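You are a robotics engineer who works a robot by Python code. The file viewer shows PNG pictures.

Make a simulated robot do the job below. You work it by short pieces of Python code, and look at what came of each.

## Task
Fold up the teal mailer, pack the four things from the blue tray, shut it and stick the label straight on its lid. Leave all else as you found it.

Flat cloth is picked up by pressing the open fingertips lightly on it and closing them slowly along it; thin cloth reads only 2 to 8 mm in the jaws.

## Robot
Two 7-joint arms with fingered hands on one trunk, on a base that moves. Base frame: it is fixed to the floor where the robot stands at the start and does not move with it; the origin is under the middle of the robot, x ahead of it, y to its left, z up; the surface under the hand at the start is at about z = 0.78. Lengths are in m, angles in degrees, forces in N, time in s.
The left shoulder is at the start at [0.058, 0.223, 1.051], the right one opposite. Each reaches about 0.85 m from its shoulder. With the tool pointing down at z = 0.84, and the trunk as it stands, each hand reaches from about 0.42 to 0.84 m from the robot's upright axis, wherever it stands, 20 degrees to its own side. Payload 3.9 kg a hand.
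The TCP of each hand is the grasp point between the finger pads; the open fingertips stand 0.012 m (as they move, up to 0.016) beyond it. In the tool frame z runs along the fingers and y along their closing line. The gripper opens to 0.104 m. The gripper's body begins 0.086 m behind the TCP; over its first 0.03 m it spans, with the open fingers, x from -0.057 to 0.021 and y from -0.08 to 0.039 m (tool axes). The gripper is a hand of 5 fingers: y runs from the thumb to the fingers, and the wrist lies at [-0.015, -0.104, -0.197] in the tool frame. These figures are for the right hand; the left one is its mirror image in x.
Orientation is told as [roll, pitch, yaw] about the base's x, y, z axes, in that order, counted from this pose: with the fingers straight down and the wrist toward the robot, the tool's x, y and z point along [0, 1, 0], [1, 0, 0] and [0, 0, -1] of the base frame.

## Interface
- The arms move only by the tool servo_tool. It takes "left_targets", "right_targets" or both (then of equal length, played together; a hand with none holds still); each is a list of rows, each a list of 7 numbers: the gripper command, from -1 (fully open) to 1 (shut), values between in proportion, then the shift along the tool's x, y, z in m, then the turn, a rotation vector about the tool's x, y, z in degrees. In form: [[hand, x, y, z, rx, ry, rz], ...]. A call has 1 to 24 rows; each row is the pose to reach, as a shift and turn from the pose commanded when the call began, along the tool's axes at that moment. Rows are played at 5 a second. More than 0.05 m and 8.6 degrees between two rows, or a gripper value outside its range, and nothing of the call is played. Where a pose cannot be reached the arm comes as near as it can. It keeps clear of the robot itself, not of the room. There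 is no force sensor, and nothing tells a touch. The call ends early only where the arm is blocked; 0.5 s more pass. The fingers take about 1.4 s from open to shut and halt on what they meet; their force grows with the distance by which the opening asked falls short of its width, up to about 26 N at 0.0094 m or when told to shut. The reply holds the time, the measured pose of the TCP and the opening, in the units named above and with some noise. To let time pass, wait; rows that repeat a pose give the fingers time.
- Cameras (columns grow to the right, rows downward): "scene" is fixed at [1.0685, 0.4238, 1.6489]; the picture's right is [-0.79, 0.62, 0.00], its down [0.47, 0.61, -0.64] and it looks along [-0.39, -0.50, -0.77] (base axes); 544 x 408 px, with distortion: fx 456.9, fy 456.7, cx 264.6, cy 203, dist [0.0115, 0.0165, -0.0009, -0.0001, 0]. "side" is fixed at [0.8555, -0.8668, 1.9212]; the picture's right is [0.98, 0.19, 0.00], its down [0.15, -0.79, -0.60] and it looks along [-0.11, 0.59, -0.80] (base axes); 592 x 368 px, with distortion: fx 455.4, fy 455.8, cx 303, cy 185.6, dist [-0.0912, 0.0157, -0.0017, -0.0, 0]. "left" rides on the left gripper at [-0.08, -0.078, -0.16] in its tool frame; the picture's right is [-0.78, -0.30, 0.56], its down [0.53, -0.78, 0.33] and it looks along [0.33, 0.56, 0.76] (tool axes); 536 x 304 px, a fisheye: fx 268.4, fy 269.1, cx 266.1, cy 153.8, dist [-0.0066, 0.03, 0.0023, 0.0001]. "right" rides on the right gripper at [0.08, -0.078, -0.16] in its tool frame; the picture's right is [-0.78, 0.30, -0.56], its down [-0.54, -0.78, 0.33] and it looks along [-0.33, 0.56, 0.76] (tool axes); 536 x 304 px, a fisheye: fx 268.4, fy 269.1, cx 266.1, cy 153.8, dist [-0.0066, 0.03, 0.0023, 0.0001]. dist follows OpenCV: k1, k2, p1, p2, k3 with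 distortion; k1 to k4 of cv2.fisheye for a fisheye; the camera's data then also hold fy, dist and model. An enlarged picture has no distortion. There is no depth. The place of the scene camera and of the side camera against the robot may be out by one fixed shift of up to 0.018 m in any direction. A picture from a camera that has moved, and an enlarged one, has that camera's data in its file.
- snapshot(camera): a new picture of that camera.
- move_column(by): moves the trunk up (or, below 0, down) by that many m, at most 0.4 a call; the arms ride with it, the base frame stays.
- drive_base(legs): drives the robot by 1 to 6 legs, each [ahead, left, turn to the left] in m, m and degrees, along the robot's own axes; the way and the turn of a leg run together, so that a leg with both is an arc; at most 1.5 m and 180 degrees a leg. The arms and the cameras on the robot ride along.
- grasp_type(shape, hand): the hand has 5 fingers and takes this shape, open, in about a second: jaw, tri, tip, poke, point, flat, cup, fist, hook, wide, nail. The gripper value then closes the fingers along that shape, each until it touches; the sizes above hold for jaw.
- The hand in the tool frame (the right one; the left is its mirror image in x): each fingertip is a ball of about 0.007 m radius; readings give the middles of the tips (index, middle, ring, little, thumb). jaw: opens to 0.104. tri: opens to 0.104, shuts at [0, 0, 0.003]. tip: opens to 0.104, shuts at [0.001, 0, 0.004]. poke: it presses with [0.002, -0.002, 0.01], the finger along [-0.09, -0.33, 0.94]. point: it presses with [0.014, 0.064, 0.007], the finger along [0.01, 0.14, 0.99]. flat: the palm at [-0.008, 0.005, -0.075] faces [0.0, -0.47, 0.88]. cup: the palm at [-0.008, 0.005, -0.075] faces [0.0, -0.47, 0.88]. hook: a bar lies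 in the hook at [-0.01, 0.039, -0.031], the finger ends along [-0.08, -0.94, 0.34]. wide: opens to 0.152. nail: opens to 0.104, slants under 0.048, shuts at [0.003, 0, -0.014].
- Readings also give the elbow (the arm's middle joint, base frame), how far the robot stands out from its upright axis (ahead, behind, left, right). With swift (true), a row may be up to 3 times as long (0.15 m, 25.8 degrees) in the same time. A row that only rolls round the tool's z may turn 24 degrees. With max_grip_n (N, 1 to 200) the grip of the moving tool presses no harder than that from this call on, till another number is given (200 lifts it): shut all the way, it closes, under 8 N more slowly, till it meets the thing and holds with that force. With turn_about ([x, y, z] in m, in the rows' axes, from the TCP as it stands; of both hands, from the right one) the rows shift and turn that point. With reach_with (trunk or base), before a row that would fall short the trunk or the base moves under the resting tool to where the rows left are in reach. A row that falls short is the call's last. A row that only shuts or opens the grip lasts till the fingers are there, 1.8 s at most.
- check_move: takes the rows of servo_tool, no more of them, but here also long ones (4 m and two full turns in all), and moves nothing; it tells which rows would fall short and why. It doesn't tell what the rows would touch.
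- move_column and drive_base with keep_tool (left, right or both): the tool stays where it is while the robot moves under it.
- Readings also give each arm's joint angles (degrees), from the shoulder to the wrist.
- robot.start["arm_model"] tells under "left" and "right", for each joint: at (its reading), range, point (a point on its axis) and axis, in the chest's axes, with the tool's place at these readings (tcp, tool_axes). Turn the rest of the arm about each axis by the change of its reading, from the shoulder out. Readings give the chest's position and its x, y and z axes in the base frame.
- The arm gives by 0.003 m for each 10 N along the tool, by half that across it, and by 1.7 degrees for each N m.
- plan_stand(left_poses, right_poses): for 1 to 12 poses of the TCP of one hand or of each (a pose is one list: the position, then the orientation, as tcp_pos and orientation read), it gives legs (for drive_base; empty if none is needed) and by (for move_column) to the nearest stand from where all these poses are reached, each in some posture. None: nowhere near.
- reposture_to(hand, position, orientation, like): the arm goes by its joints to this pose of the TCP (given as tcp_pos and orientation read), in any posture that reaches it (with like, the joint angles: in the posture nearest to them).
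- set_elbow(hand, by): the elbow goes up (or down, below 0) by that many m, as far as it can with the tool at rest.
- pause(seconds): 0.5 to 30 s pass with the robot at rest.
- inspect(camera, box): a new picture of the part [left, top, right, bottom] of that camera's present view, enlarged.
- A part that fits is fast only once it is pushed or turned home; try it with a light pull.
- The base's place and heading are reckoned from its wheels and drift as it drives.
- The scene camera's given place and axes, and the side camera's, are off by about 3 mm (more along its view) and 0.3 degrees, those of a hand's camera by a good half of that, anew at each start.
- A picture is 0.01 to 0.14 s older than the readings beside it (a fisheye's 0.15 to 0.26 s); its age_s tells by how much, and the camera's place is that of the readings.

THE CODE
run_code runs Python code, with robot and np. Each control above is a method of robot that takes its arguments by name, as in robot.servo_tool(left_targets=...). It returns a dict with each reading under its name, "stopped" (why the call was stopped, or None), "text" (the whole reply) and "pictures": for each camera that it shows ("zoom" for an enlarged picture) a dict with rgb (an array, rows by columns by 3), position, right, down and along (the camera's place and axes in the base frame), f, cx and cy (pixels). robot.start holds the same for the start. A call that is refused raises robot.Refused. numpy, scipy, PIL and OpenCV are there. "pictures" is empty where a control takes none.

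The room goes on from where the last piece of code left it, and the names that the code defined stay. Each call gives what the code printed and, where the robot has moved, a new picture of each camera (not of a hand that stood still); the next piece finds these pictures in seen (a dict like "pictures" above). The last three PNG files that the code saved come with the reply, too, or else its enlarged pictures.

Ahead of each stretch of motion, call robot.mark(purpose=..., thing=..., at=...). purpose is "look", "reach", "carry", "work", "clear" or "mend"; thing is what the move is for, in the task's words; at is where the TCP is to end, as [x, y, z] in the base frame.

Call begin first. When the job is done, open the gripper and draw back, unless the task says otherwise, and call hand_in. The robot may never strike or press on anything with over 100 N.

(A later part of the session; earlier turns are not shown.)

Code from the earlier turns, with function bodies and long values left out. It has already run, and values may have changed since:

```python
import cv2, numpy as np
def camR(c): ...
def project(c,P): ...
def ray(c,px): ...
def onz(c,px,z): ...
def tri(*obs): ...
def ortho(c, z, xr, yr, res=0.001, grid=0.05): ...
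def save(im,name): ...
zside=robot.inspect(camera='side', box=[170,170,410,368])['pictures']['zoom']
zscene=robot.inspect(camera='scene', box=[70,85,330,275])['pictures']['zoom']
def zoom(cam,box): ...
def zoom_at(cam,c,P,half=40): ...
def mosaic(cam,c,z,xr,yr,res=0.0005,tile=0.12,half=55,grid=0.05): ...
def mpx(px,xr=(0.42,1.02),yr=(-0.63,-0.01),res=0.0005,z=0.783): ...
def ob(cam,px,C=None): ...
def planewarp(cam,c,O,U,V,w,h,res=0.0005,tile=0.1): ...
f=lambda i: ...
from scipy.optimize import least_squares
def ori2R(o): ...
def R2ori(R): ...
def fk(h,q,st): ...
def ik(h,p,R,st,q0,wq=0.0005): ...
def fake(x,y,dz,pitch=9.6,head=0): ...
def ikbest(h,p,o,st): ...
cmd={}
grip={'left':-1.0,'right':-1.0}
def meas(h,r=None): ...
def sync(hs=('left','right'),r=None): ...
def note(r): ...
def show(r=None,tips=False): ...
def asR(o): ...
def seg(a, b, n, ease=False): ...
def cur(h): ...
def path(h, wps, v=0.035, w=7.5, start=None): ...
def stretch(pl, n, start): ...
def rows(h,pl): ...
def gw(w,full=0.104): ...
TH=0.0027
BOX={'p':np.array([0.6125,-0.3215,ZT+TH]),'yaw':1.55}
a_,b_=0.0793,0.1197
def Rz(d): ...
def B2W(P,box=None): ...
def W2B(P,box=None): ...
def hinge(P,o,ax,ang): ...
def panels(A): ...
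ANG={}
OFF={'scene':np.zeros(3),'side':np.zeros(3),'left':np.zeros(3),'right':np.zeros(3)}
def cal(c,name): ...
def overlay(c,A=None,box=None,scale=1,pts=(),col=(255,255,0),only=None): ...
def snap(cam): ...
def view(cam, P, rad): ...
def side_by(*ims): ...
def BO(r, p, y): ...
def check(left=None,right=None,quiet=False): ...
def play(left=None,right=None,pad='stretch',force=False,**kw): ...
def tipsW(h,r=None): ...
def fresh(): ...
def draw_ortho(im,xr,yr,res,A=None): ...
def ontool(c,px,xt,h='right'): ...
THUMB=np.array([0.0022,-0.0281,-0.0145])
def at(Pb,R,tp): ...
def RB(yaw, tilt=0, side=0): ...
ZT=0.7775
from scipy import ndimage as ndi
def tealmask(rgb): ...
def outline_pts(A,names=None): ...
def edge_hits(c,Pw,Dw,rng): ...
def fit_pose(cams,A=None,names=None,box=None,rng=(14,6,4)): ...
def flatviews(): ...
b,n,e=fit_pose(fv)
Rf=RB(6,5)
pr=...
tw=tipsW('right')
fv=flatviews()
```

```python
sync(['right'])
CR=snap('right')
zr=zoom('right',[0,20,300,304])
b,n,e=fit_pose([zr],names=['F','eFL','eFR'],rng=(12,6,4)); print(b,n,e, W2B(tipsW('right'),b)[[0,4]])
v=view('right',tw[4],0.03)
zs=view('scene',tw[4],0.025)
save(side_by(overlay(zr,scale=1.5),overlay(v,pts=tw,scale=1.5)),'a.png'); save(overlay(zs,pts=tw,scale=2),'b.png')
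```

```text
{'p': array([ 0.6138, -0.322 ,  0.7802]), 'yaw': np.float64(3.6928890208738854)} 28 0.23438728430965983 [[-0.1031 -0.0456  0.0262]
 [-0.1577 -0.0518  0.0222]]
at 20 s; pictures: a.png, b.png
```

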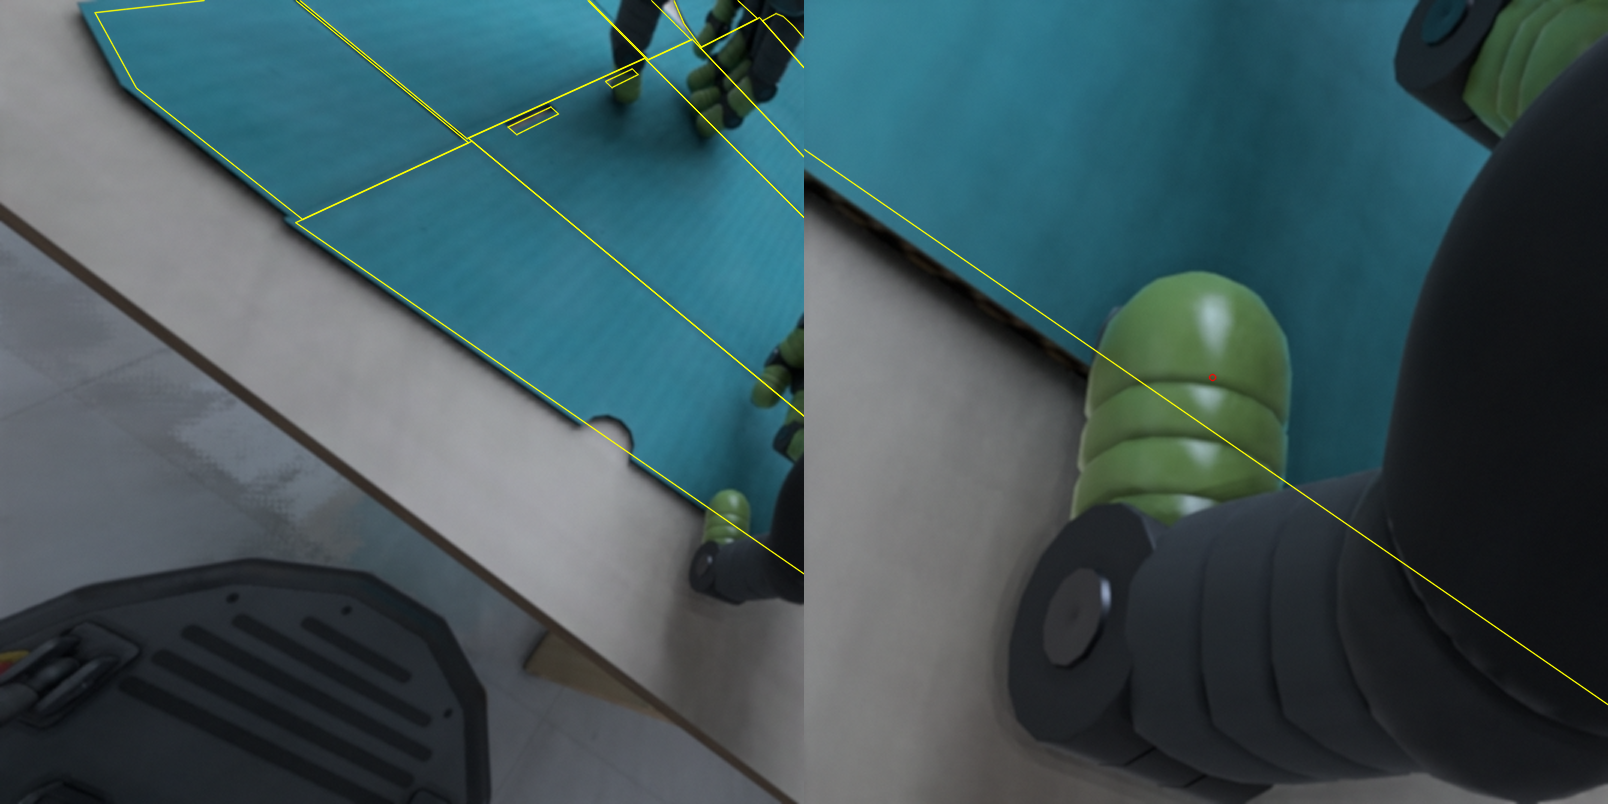

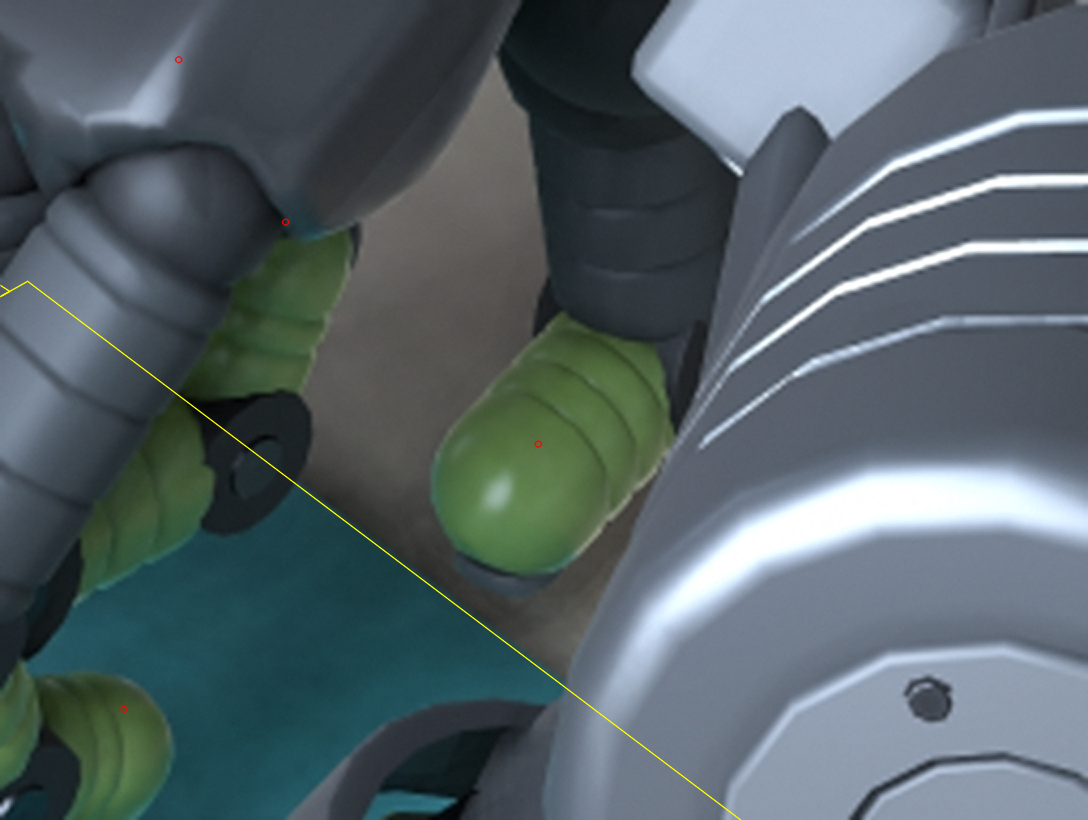

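```python
Rf=RB(0,5)
robot.mark(purpose='work',thing='front wall of the teal mailer',at=list(at([-0.155,0.035,0.022],Rf,THUMB)))
pr=path('right',[(at([-0.171,0.035,0.019],Rf,THUMB),Rf,None,0.03),(at([-0.170,0.035,0.0085],Rf,THUMB),Rf,None,0.006),(at([-0.159,0.035,0.0085],Rf,THUMB),Rf,None,0.004)])
play(None,pr); show(tips=True); print(W2B(tipsW('right'))[[0,4]])
tw=tipsW('right'); fv=flatviews(); print(fit_pose(fv))
save(side_by(view('right',tw[4],0.04)['rgb'],view('scene',tw[4],0.04)['rgb']),'a.png')
```

```text
t 21.9 stopped None base [0.1599, -0.3201, -0.2] chest [0.1301, -0.3187, 1.2309]
  left [ 0.647  -0.2362  0.796 ] [-0.2, -0.2, -38.8] w 0.0391 d(mm) [-1.7  0.7  5.2] da 0.5 q [ 43  33 -65  90  42 -50  16] elb [0.37 0.07 1.03]
    tips [[-0.0056, 0.0263, 0.0042], [0.0112, 0.027, 0.0037], [0.0277, 0.0278, -0.0001], [0.043, 0.0302, -0.0122], [0.0001, -0.0275, 0.003]]
  right [ 0.4825 -0.2985  0.7749] [-0.1, -4.8, 3.9] w 0.041 d(mm) [-2.2  0.3  0.9] da 0.3 q [ 12  12 -65 109 -21 -83  62] elb [ 0.24 -0.6   0.92]
    tips [[0.0016, 0.0268, -0.0145], [-0.0093, -0.0038, -0.0465], [-0.0254, -0.0064, -0.0543], [-0.0371, -0.0085, -0.0605], [0.0017, -0.0291, -0.0152]]
[[-0.1064  0.035   0.0141]
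 [-0.1622  0.0348  0.0101]]
({'p': array([ 0.6165, -0.3231,  0.7802]), 'yaw': np.float64(3.7084095783359716)}, 360, np.float64(0.4921573261381279))
at 22 s; pictures: scene, right, side, a.png
```

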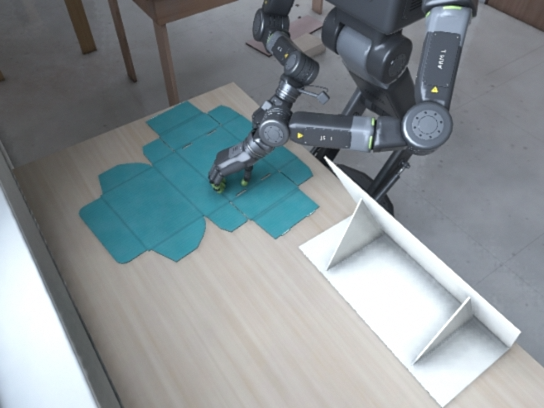

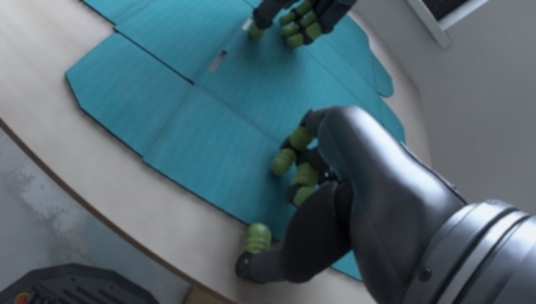

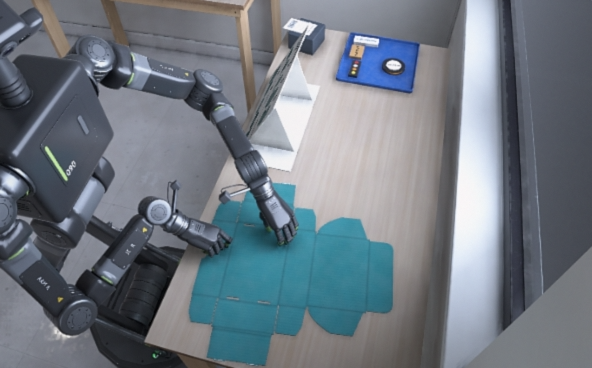

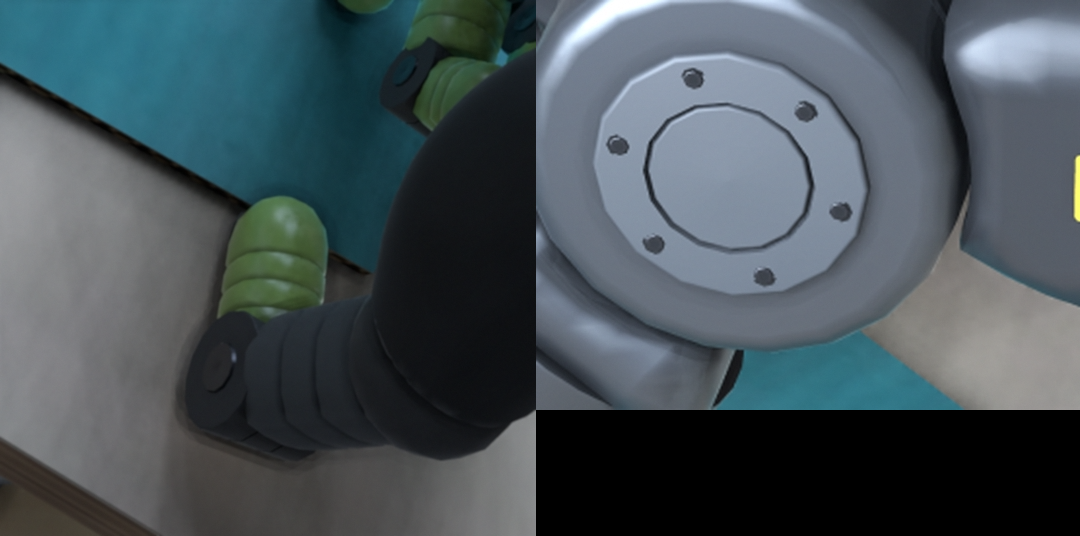

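```python
pr=path('right',[(at([-0.157,0.035,0.0115],Rf,THUMB),Rf,None,0.002),(at([-0.1555,0.035,0.016],Rf,THUMB),Rf,None,0.003),(at([-0.153,0.035,0.024],Rf,THUMB),Rf,None,0.005)])
play(None,pr); show(tips=True); print(W2B(tipsW('right'))[[0,4]])
tw=tipsW('right'); fv=flatviews(); print(fit_pose(fv,names=['iL','iR','wL','wR','tuck','eBL','eBR']))
save(side_by(view('right',tw[4],0.04)['rgb'],overlay(view('side',B2W([-0.12,-0.12,0]),0.12))),'a.png')
```

```text
t 23.7 stopped None base [0.1599, -0.32, -0.2] chest [0.1324, -0.3189, 1.2315]
  left [ 0.6467 -0.237   0.7949] [-0.2, -0.2, -38.8] w 0.0359 d(mm) [-2.  -0.1  4.1] da 0.5 q [ 43  33 -65  90  42 -50  16] elb [0.37 0.07 1.03]
    tips [[-0.0064, 0.0225, 0.0037], [0.0113, 0.025, 0.0037], [0.0277, 0.0278, -0.0001], [0.043, 0.0302, -0.0122], [-0.0002, -0.0225, 0.0019]]
  right [ 0.4925 -0.2972  0.7886] [-0.2, -5.0, 4.0] w 0.0408 d(mm) [ 1.8  1.2 -0.9] da 0.4 q [ 13  12 -64 110 -20 -84  60] elb [ 0.25 -0.59  0.92]
    tips [[0.0016, 0.0268, -0.0145], [-0.0093, -0.0038, -0.0465], [-0.0254, -0.0064, -0.0543], [-0.0371, -0.0085, -0.0605], [0.0011, -0.0272, -0.0148]]
[[-0.0964  0.0357  0.0279]
 [-0.1502  0.0349  0.0235]]
({'p': array([ 0.6234, -0.3224,  0.7802]), 'yaw': np.float64(5.036522954004841)}, 278, np.float64(0.4921882507889524))
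at 24 s; pictures: scene, right, left, side, a.png
```

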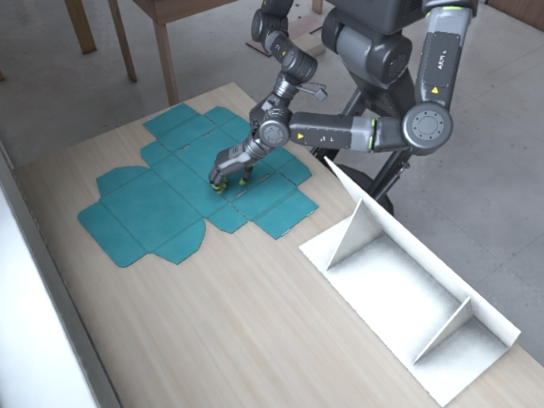

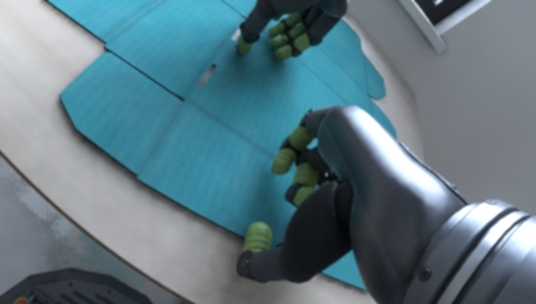

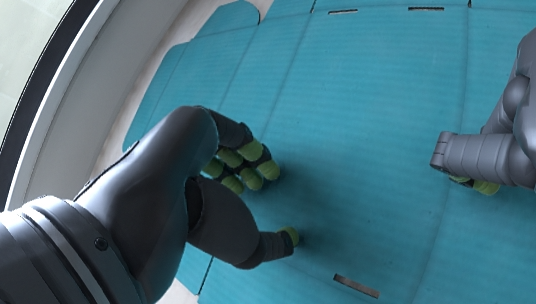

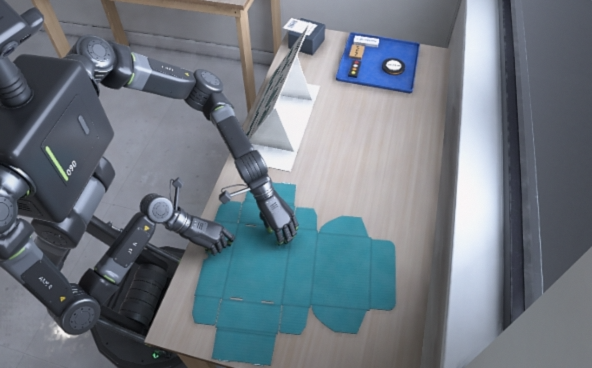

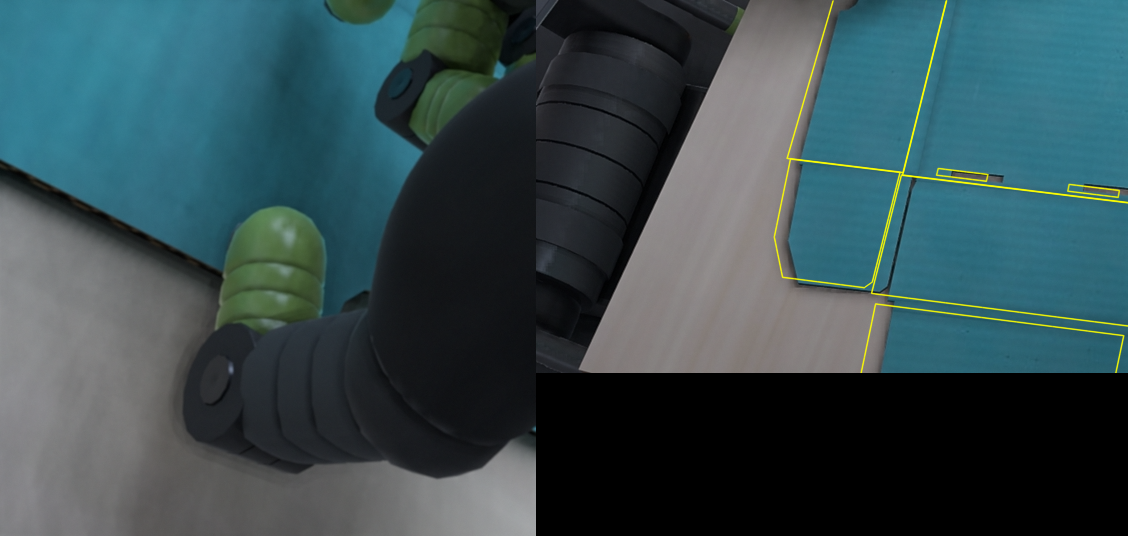

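```python
b,n,e=fit_pose(fv,names=['iL','iR','wL','wR','tuck','eBL','eBR']); BOX.update(b)
def fit_ang(cams,keys,names,A=None,rng=(12,6,4),box=None):
    A=dict(ANG if A is None else A); x=np.array([A.get(k,0.) for k in keys],float); mk=lambda x:{**A,**dict(zip(keys,x))}
    for r_ in rng:
        Pb,Db=outline_pts(mk(x),names); Hs=[edge_hits(c,B2W(Pb,box),Db@Rz((box or BOX)['yaw']).T,r_) for c in cams]
        def f(x):
            Pb,_=outline_pts(mk(x),names); res=[]
            for c,h in zip(cams,Hs):
                if not h: continue
                i=[a[0] for a in h]; uv=project(c,B2W(Pb[i],box)); res.append(((uv-np.array([a[1] for a in h]))*np.array([a[2] for a in h])).sum(1))
            return np.concatenate(res)
        s=least_squares(f,x,loss='cauchy',f_scale=1.0); x=s.x
    return dict(zip(keys,x.round(1))),len(s.fun),np.median(np.abs(s.fun))
for c in fv: print(fit_ang([c],['F'],['F','eFL','eFR']))
print(W2B(tipsW('right'))[[0,4]])
zr=zoom('right',[30,30,300,290]); zs=view('scene',B2W([-0.12,0.15,0]),0.07); zs2=view('scene',B2W([-0.12,-0.15,0]),0.07)
save(side_by(overlay(zr,scale=1.3),overlay(zs,scale=1.3)),'a.png'); save(side_by(zr['rgb'],zs['rgb']),'b.png')
```

```text
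({'F': np.float64(1.4)}, 40, np.float64(0.3767900202892199))
({'F': np.float64(5.8)}, 42, np.float64(0.2504262651195972))
[[-0.1027  0.0377  0.0279]
 [-0.1566  0.0382  0.0235]]
at 24 s; pictures: a.png, b.png
```

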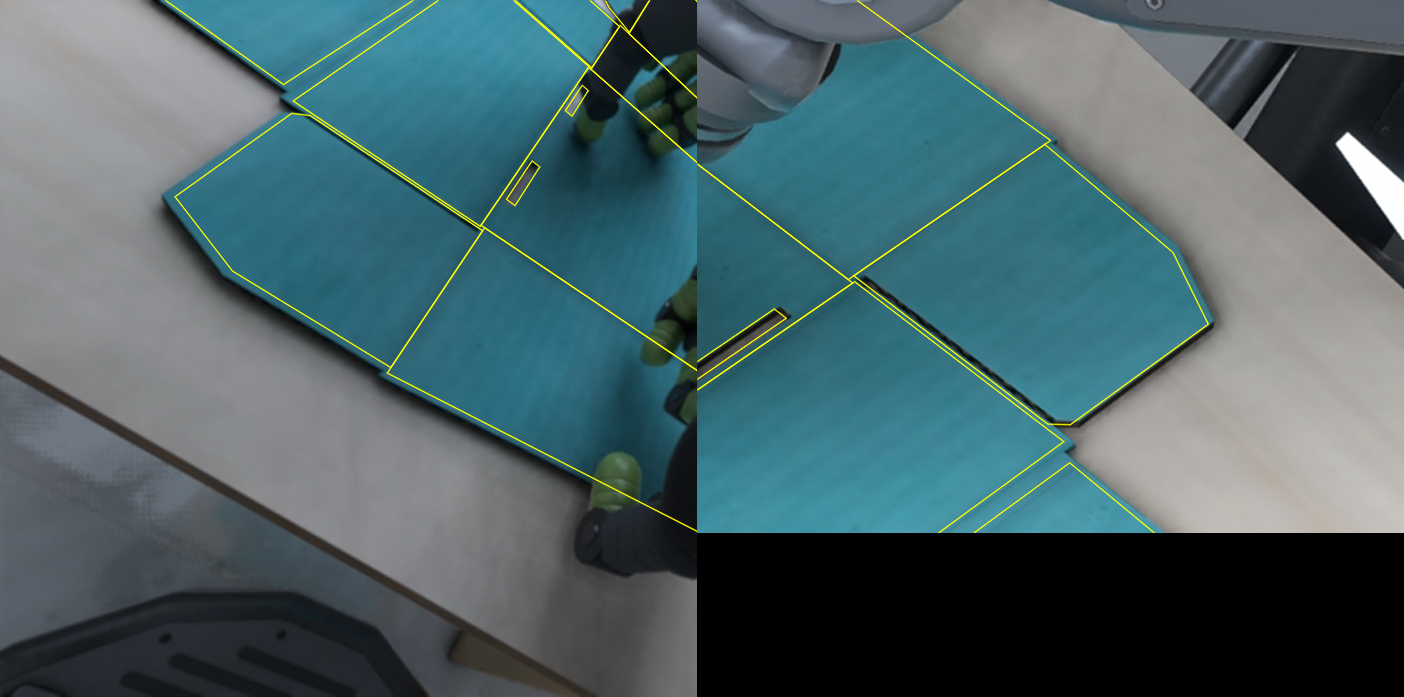

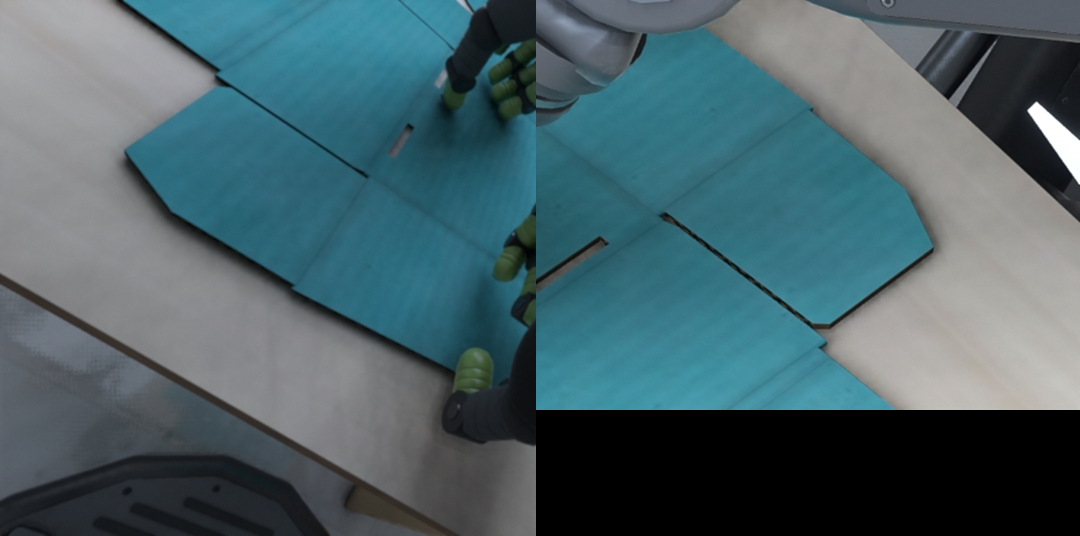

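```python
c0=[cal(zscene,'scene'),cal(zside,'side')]; nm=['iL','iR','wL','wR','tuck','eBL','eBR']
b0={'p':np.array([0.611,-0.323,0.7802]),'yaw':1.7}
for c,cc in zip(c0,fv):
    bb,_,_=fit_pose([c],names=nm,box=b0); bn,_,_=fit_pose([cc],names=nm)
    print('start',fit_ang([c],['F'],['F','eFL','eFR'],box=bb),'now',fit_ang([cc],['F'],['F','eFL','eFR'],box=bn))
save(side_by(view('side',B2W([-0.12,-0.17,0]),0.05)['rgb'],view('right',B2W([-0.15,0.09,0]),0.03)['rgb'],view('scene',B2W([-0.12,0.19,0]),0.035)['rgb']),'a.png')
```

```text
start ({'F': np.float64(-0.1)}, 49, np.float64(0.24724015100051086)) now ({'F': np.float64(1.1)}, 40, np.float64(0.4776417461456138))
start ({'F': np.float64(4.8)}, 56, np.float64(0.25837734182077754)) now ({'F': np.float64(7.1)}, 42, np.float64(0.4594848840347683))
at 24 s; pictures: a.png
```

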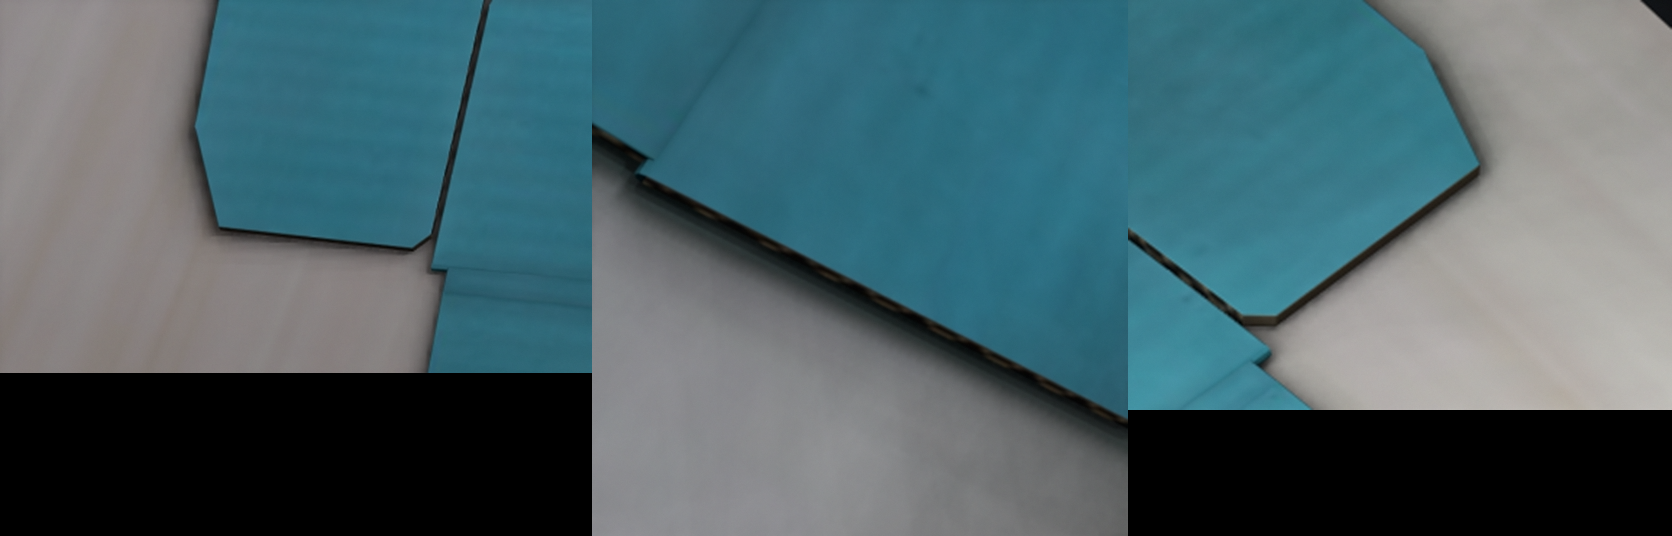

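```python
sync(['right']); Rf=RB(0,5)
def arcpt(th,r,n): # (inward, up) from the hinge for a panel that starts flat pointing outward; n = height over its underside
    t=np.radians(th); return np.array([-np.cos(t)*r+np.sin(t)*(n-TH), TH+np.sin(t)*r+np.cos(t)*(n-TH)])
def nail_rn(th,L=0.0752):
    t=np.radians(th); n=-0.007*np.sin(t)+0.0085*np.cos(t); return L+np.interp(th,[0,15,50],[0.0035,0.004,0.004]),n
Yt=0.033
wp=[(at([-0.171,Yt,0.019],Rf,THUMB),Rf,None,0.02),(at([-0.170,Yt,0.0082],Rf,THUMB),Rf,None,0.006),(at([-0.158,Yt,0.0082],Rf,THUMB),Rf,None,0.004)]
for th in [4,8,14,21,29,37,45]:
    u,z=arcpt(th,*nail_rn(th)); wp.append((at([-a_+u,Yt,z],Rf,THUMB),Rf,None))
robot.mark(purpose='work',thing='front wall of the teal mailer',at=list(wp[-1][0]))
play(None,path('right',wp)); show(tips=True); print(W2B(tipsW('right'))[[0,4]])
tw=tipsW('right'); fv=flatviews(); b,n,e=fit_pose(fv,names=nm); print(b,n,e); BOX.update(b)
save(side_by(view('right',tw[4],0.05)['rgb'],overlay(view('side',B2W([-0.1,-0.08,0.03]),0.14),{'F':45})),'a.png')
```

```text
t 26.9 stopped None base [0.1599, -0.3201, -0.2] chest [0.1327, -0.3189, 1.232]
  left [ 0.6471 -0.2367  0.795 ] [-0.2, -0.1, -38.8] w 0.0405 d(mm) [-1.6  0.2  4.2] da 0.4 q [ 43  33 -65  90  42 -50  16] elb [0.37 0.07 1.03]
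    tips [[-0.0059, 0.0258, 0.0037], [0.0105, 0.0271, 0.0038], [0.0277, 0.0278, -0.0001], [0.043, 0.0302, -0.0122], [-0.0008, -0.0267, 0.0027]]
  right [ 0.512  -0.3017  0.8215] [0.2, -4.7, 4.7] w 0.0411 d(mm) [-1.9 -0.6 -1.5] da 0.5 q [ 17  12 -61 113 -15 -88  56] elb [ 0.27 -0.59  0.92]
    tips [[0.0016, 0.0268, -0.0145], [-0.0093, -0.0038, -0.0465], [-0.0254, -0.0064, -0.0543], [-0.0371, -0.0085, -0.0605], [0.0002, -0.0273, -0.0149]]
[[-0.0836  0.0318  0.0607]
 [-0.1376  0.0307  0.0566]]
{'p': array([ 0.6262, -0.3216,  0.7802]), 'yaw': np.float64(5.527141898780471)} 278 0.48933014371183725
at 27 s; pictures: scene, right, left, side, a.png
```

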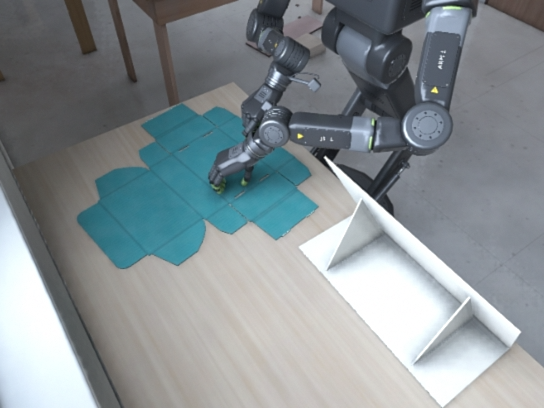

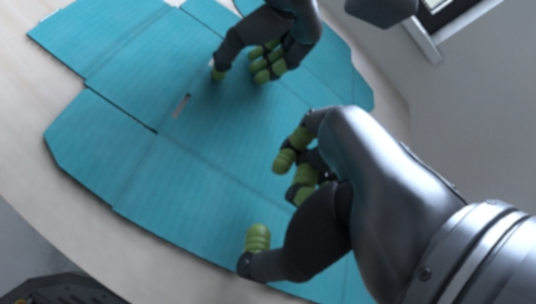

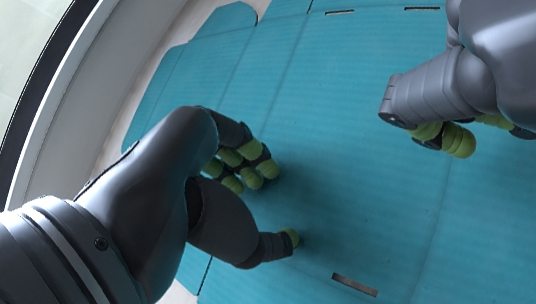

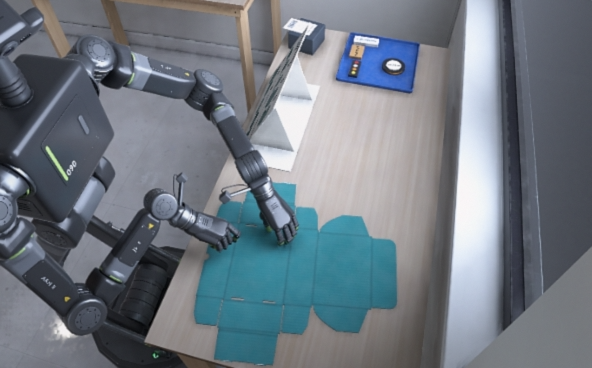

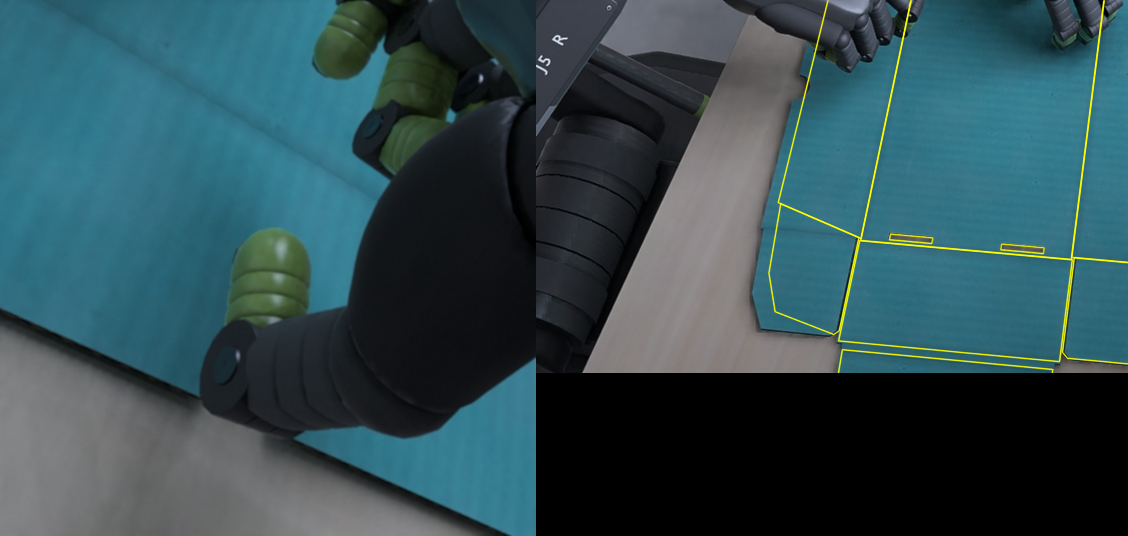

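```python
for cc in fv:
    bn,_,_=fit_pose([cc],names=nm); print(fit_ang([cc],['F'],['F','eFL','eFR'],box=bn))
save(side_by(view('side',B2W([-0.12,-0.17,0]),0.05)['rgb'],view('right',B2W([-0.15,0.11,0]),0.03)['rgb'],view('scene',B2W([-0.12,0.19,0]),0.035)['rgb']),'a.png')
show(tips=True)
```

```text
({'F': np.float64(1.3)}, 36, np.float64(0.46575088260235364))
({'F': np.float64(7.4)}, 45, np.float64(0.4586927783794619))
t 26.9 stopped None base [0.1599, -0.3201, -0.2] chest [0.1327, -0.3189, 1.232]
  left [ 0.6471 -0.2367  0.795 ] [-0.2, -0.1, -38.8] w 0.0405 d(mm) [-1.6  0.2  4.2] da 0.4 q [ 43  33 -65  90  42 -50  16] elb [0.37 0.07 1.03]
    tips [[-0.0059, 0.0258, 0.0037], [0.0105, 0.0271, 0.0038], [0.0277, 0.0278, -0.0001], [0.043, 0.0302, -0.0122], [-0.0008, -0.0267, 0.0027]]
  right [ 0.512  -0.3017  0.8215] [0.2, -4.7, 4.7] w 0.0411 d(mm) [-1.9 -0.6 -1.5] da 0.5 q [ 17  12 -61 113 -15 -88  56] elb [ 0.27 -0.59  0.92]
    tips [[0.0016, 0.0268, -0.0145], [-0.0093, -0.0038, -0.0465], [-0.0254, -0.0064, -0.0543], [-0.0371, -0.0085, -0.0605], [0.0002, -0.0273, -0.0149]]
at 27 s; pictures: a.png
```

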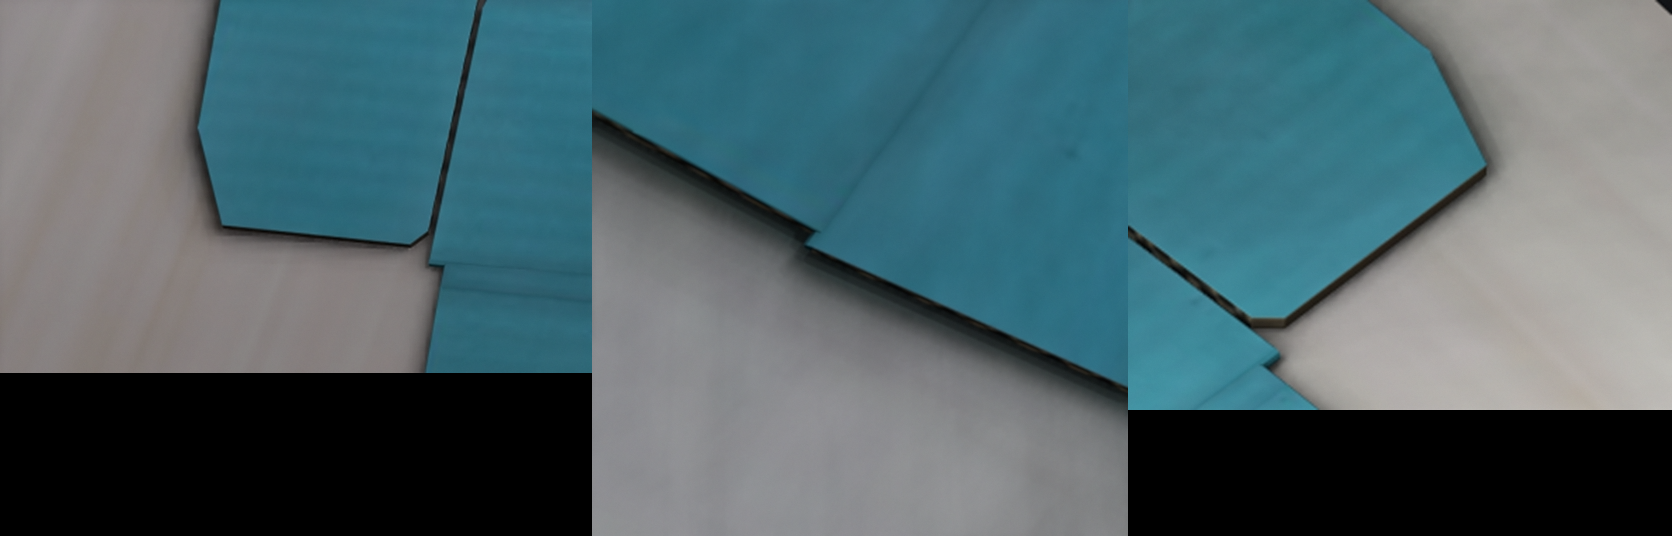

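```python
zc=cal(zoom('side',[130,300,230,368]),'side'); zd=cal(zoom('scene',[0,70,250,200]),'scene')
save(side_by(zc['rgb'],zd['rgb']),'a.png')
sync(['right'])
robot.mark(purpose='carry',thing='teal mailer blank',at=list(cmd['left'][0]+[-0.004,-0.05,0]))
pr=path('right',[(np.array([0.50,-0.50,0.87]),RB(10,5),None)])
pl=path('left',[(cmd['left'][0]+[-0.004,-0.05,0],Rz(-2.5)@cmd['left'][1],None,0.012)])
play(pl,pr); show(tips=True)
fv=flatviews(); g={'p':BOX['p']+[-0.004,-0.05,0],'yaw':BOX['yaw']-2.5}
save(side_by(*[overlay(c,scale=1.3,box=g) for c in fv]),'b.png')
```

```text
t 28.6 stopped None base [0.1599, -0.3201, -0.2] chest [0.1321, -0.3213, 1.2302]
  left [ 0.6433 -0.2865  0.7944] [0.1, 0.1, -41.2] w 0.0408 d(mm) [-1.4  0.4  3.6] da 0.3 q [ 44  26 -67  88  39 -52  17] elb [0.39 0.03 1.02]
    tips [[-0.0057, 0.0275, 0.0041], [0.0106, 0.0283, 0.0041], [0.0277, 0.0278, -0.0001], [0.043, 0.0302, -0.0122], [0.0002, -0.0267, 0.0034]]
  right [ 0.5009 -0.5013  0.872 ] [0.1, -5.1, 15.6] w 0.0411 d(mm) [ 0.9 -1.3  2. ] da 0.2 q [ 11  54 -43 136  16 -68  48] elb [ 0.22 -0.8   1.04]
    tips [[0.0016, 0.0268, -0.0145], [-0.0093, -0.0038, -0.0465], [-0.0254, -0.0064, -0.0543], [-0.0371, -0.0085, -0.0605], [0.0002, -0.0273, -0.0149]]
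at 29 s; pictures: scene, right, left, side, a.png, b.png
```

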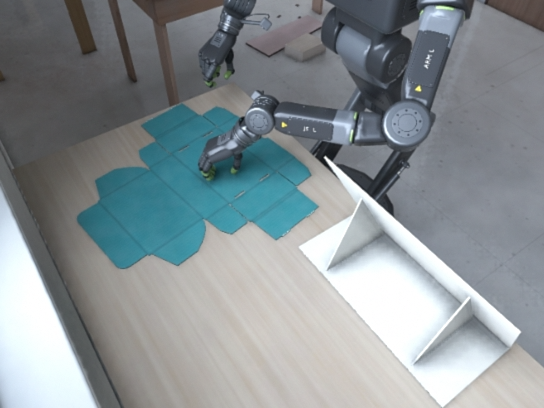

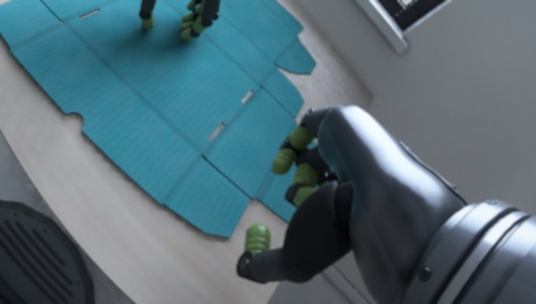

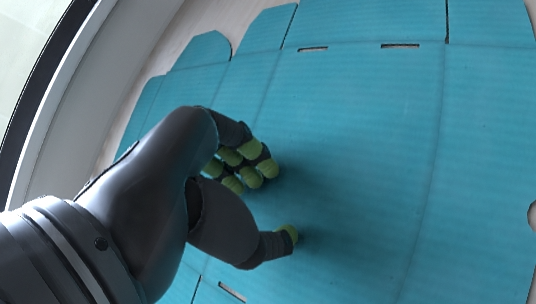

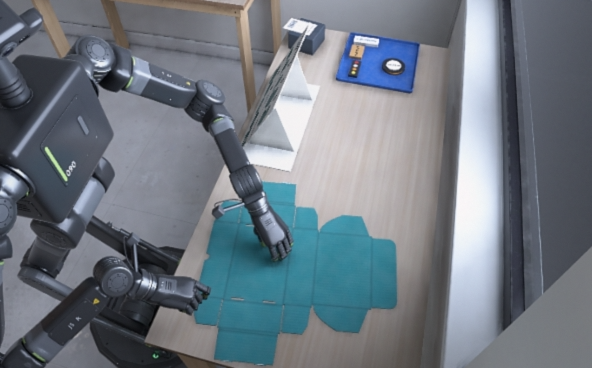

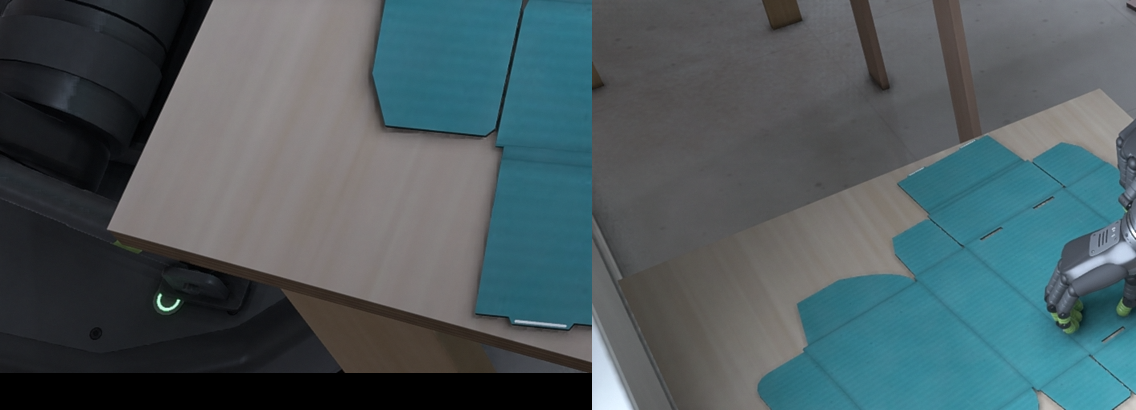

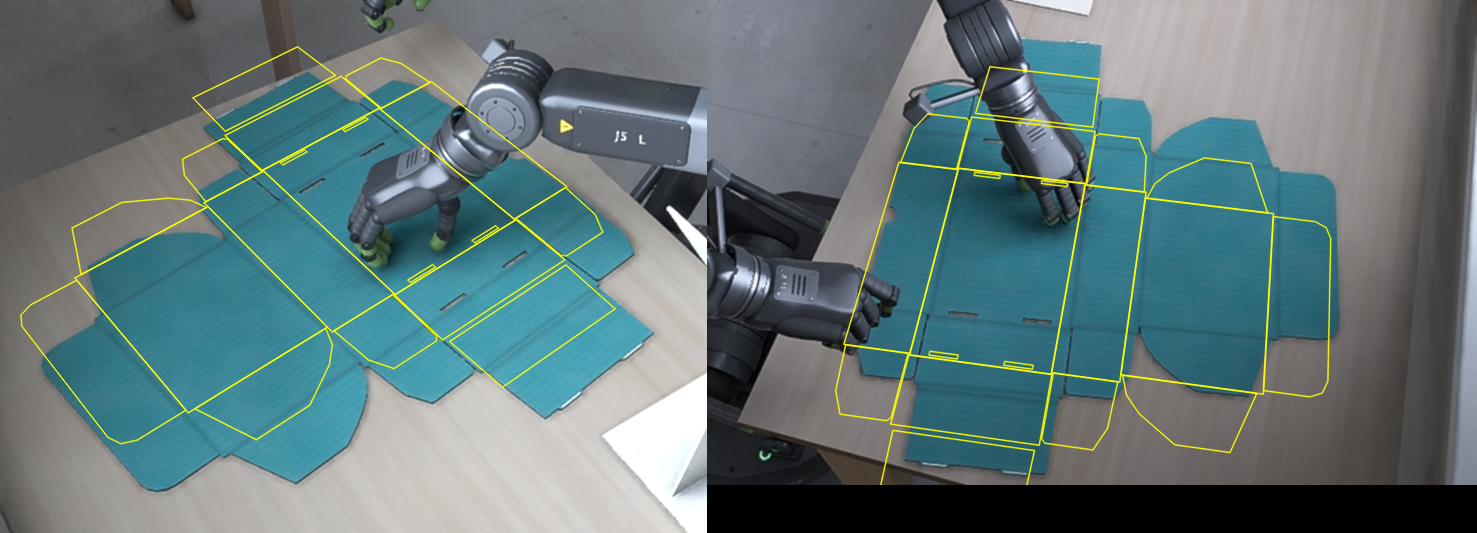

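```python
c1=onz(zc,(110,231),ZT); c2=onz(zd,(508,89),ZT); c3=onz(zd,(30,279),ZT); print(c1,c2,c3,np.degrees(np.arctan2(*(c3-c2)[[1,0]])))
robot.mark(purpose='reach',thing='teal mailer blank',at=[0.66,-0.22,0.80])
play(path('left',[(np.array([0.655,-0.225,0.815]),BO(0,0,-75),-1.0)]))
r=note(robot.grasp_type(shape='flat',hand='left')); grip['left']=-1.0; show(tips=True); print(W2B(tipsW('left')))
```

```text
[ 0.3937 -0.6004  0.7775] [ 0.3944 -0.5956  0.7775] [ 1.0688 -0.6405  0.7775] -3.8115110582057223
t 30.9 stopped None base [0.1599, -0.3201, -0.2] chest [0.1325, -0.3201, 1.2311]
  left [ 0.6543 -0.2254  0.8159] [-0.1, 0.0, -69.6] w 0.0 d(mm) [-0.7 -0.4  0.9] da 0.2 q [ 52  34 -68  80  80 -51 -35] elb [0.4  0.07 1.06]
    tips [[-0.0112, 0.0942, -0.0216], [0.0103, 0.1017, -0.0154], [0.0322, 0.0942, -0.0204], [0.0534, 0.0709, -0.0299], [-0.0478, 0.0518, -0.0453]]
  right [ 0.5025 -0.5005  0.873 ] [0.1, -5.1, 15.5] w 0.0411 d(mm) [ 2.5 -0.5  3. ] da 0.1 q [ 11  54 -43 136  16 -68  48] elb [ 0.23 -0.8   1.03]
    tips [[0.0016, 0.0268, -0.0145], [-0.0093, -0.0038, -0.0465], [-0.0254, -0.0064, -0.0543], [-0.0371, -0.0085, -0.0605], [0.0002, -0.0273, -0.0149]]
[[ 0.0506 -0.0008  0.06  ]
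 [ 0.0733 -0.0026  0.0538]
 [ 0.0926  0.0103  0.0587]
 [ 0.1071  0.0383  0.0682]
 [ 0.0044  0.0308  0.0838]]
at 31 s; pictures: scene, left, side
```

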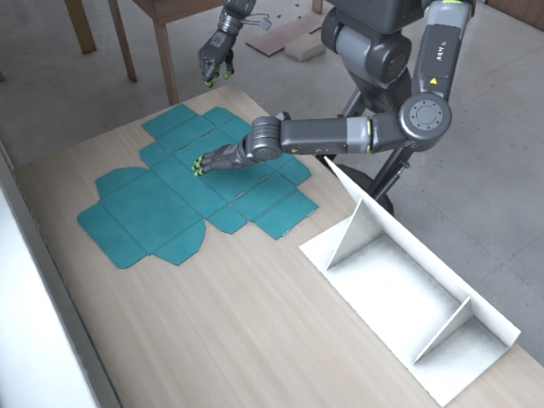

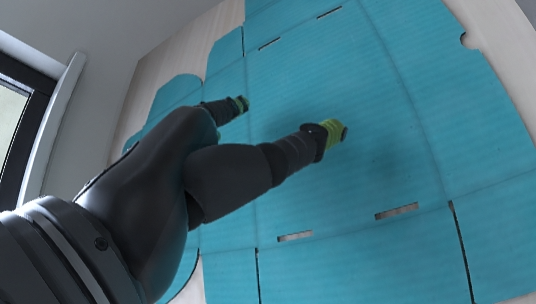

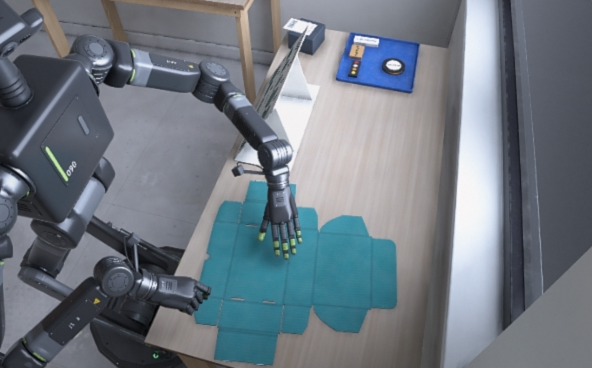

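```python
sync(); MIDF=np.array([0.0103,0.1017,-0.0154])
Rl=RB(-75,12)
pl=path('left',[(at([0.045,0.01,0.022],Rl,MIDF),Rl,None,0.02),(at([0.045,0.01,0.002],Rl,MIDF),Rl,None,0.007)])
robot.mark(purpose='reach',thing='teal mailer blank',at=list(pl[-1][0]))
play(pl); show(tips=True); print(W2B(tipsW('left')))
def slide_pose(h,d,dyaw,about):
    p,R=cmd[h]; return about+Rz(dyaw)@(p-about)+np.array(d), Rz(dyaw)@R
ab=B2W([0.045,0.01,0.002]); p,R=slide_pose('left',[-0.008,-0.06,0],-3,ab)
robot.mark(purpose='carry',thing='teal mailer blank',at=list(p))
play(path('left',[(p,R,None,0.015)])); show(tips=True)
g={'p':ab+Rz(-3)@(BOX['p']-ab)+[-0.008,-0.06,0],'yaw':BOX['yaw']-3}
def flatviews(): return [cal(zoom('scene',[30,30,330,285]),'scene'),cal(zoom('side',[150,165,420,368]),'side')]
fv=flatviews(); save(side_by(*[overlay(c,scale=1.3,box=g) for c in fv]),'b.png')
```

```text
t 32.7 stopped None base [0.1599, -0.3201, -0.2] chest [0.1329, -0.3212, 1.2312]
  left [ 0.6272 -0.2223  0.7464] [-0.1, -12.8, -69.6] w 0.0 d(mm) [ 0.6 -1.5  3.1] da 0.8 q [ 37  35 -62  75  95 -38 -61] elb [0.35 0.07 1.01]
    tips [[-0.0105, 0.0953, -0.0228], [0.0111, 0.1073, -0.0214], [0.0326, 0.0966, -0.0239], [0.0545, 0.0736, -0.0327], [-0.0412, 0.0569, -0.0469]]
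  right [ 0.5021 -0.5004  0.8732] [0.0, -5.1, 15.5] w 0.0411 d(mm) [-0.4  0.1  0.2] da 0.1 q [ 11  54 -43 136  16 -68  48] elb [ 0.23 -0.8   1.03]
    tips [[0.0016, 0.0268, -0.0145], [-0.0093, -0.0038, -0.0465], [-0.0254, -0.0064, -0.0543], [-0.0371, -0.0085, -0.0605], [0.0002, -0.0273, -0.0149]]
[[ 0.023   0.0112  0.0123]
 [ 0.047   0.0051  0.0135]
 [ 0.0649  0.0212  0.0136]
 [ 0.0799  0.0504  0.017 ]
 [-0.0176  0.0447  0.0273]]
t 34.1 stopped None base [0.1599, -0.3201, -0.2] chest [0.133, -0.3214, 1.2312]
  left [ 0.6232 -0.2775  0.7456] [0.0, -12.6, -72.2] w 0.0 d(mm) [-0.   1.1  2.3] da 0.7 q [ 39  29 -65  74  90 -37 -56] elb [0.37 0.04 1.01]
    tips [[-0.0117, 0.0959, -0.0253], [0.0114, 0.1073, -0.0202], [0.0331, 0.0981, -0.0244], [0.0551, 0.0737, -0.0347], [-0.0412, 0.0559, -0.0466]]
  right [ 0.5021 -0.5005  0.8732] [0.1, -5.1, 15.5] w 0.0411 d(mm) [-0.4  0.   0.2] da 0.0 q [ 11  54 -43 136  16 -68  48] elb [ 0.23 -0.8   1.03]
    tips [[0.0016, 0.0268, -0.0145], [-0.0093, -0.0038, -0.0465], [-0.0254, -0.0064, -0.0543], [-0.0371, -0.0085, -0.0605], [0.0002, -0.0273, -0.0149]]
at 34 s; pictures: scene, left, side, b.png
```

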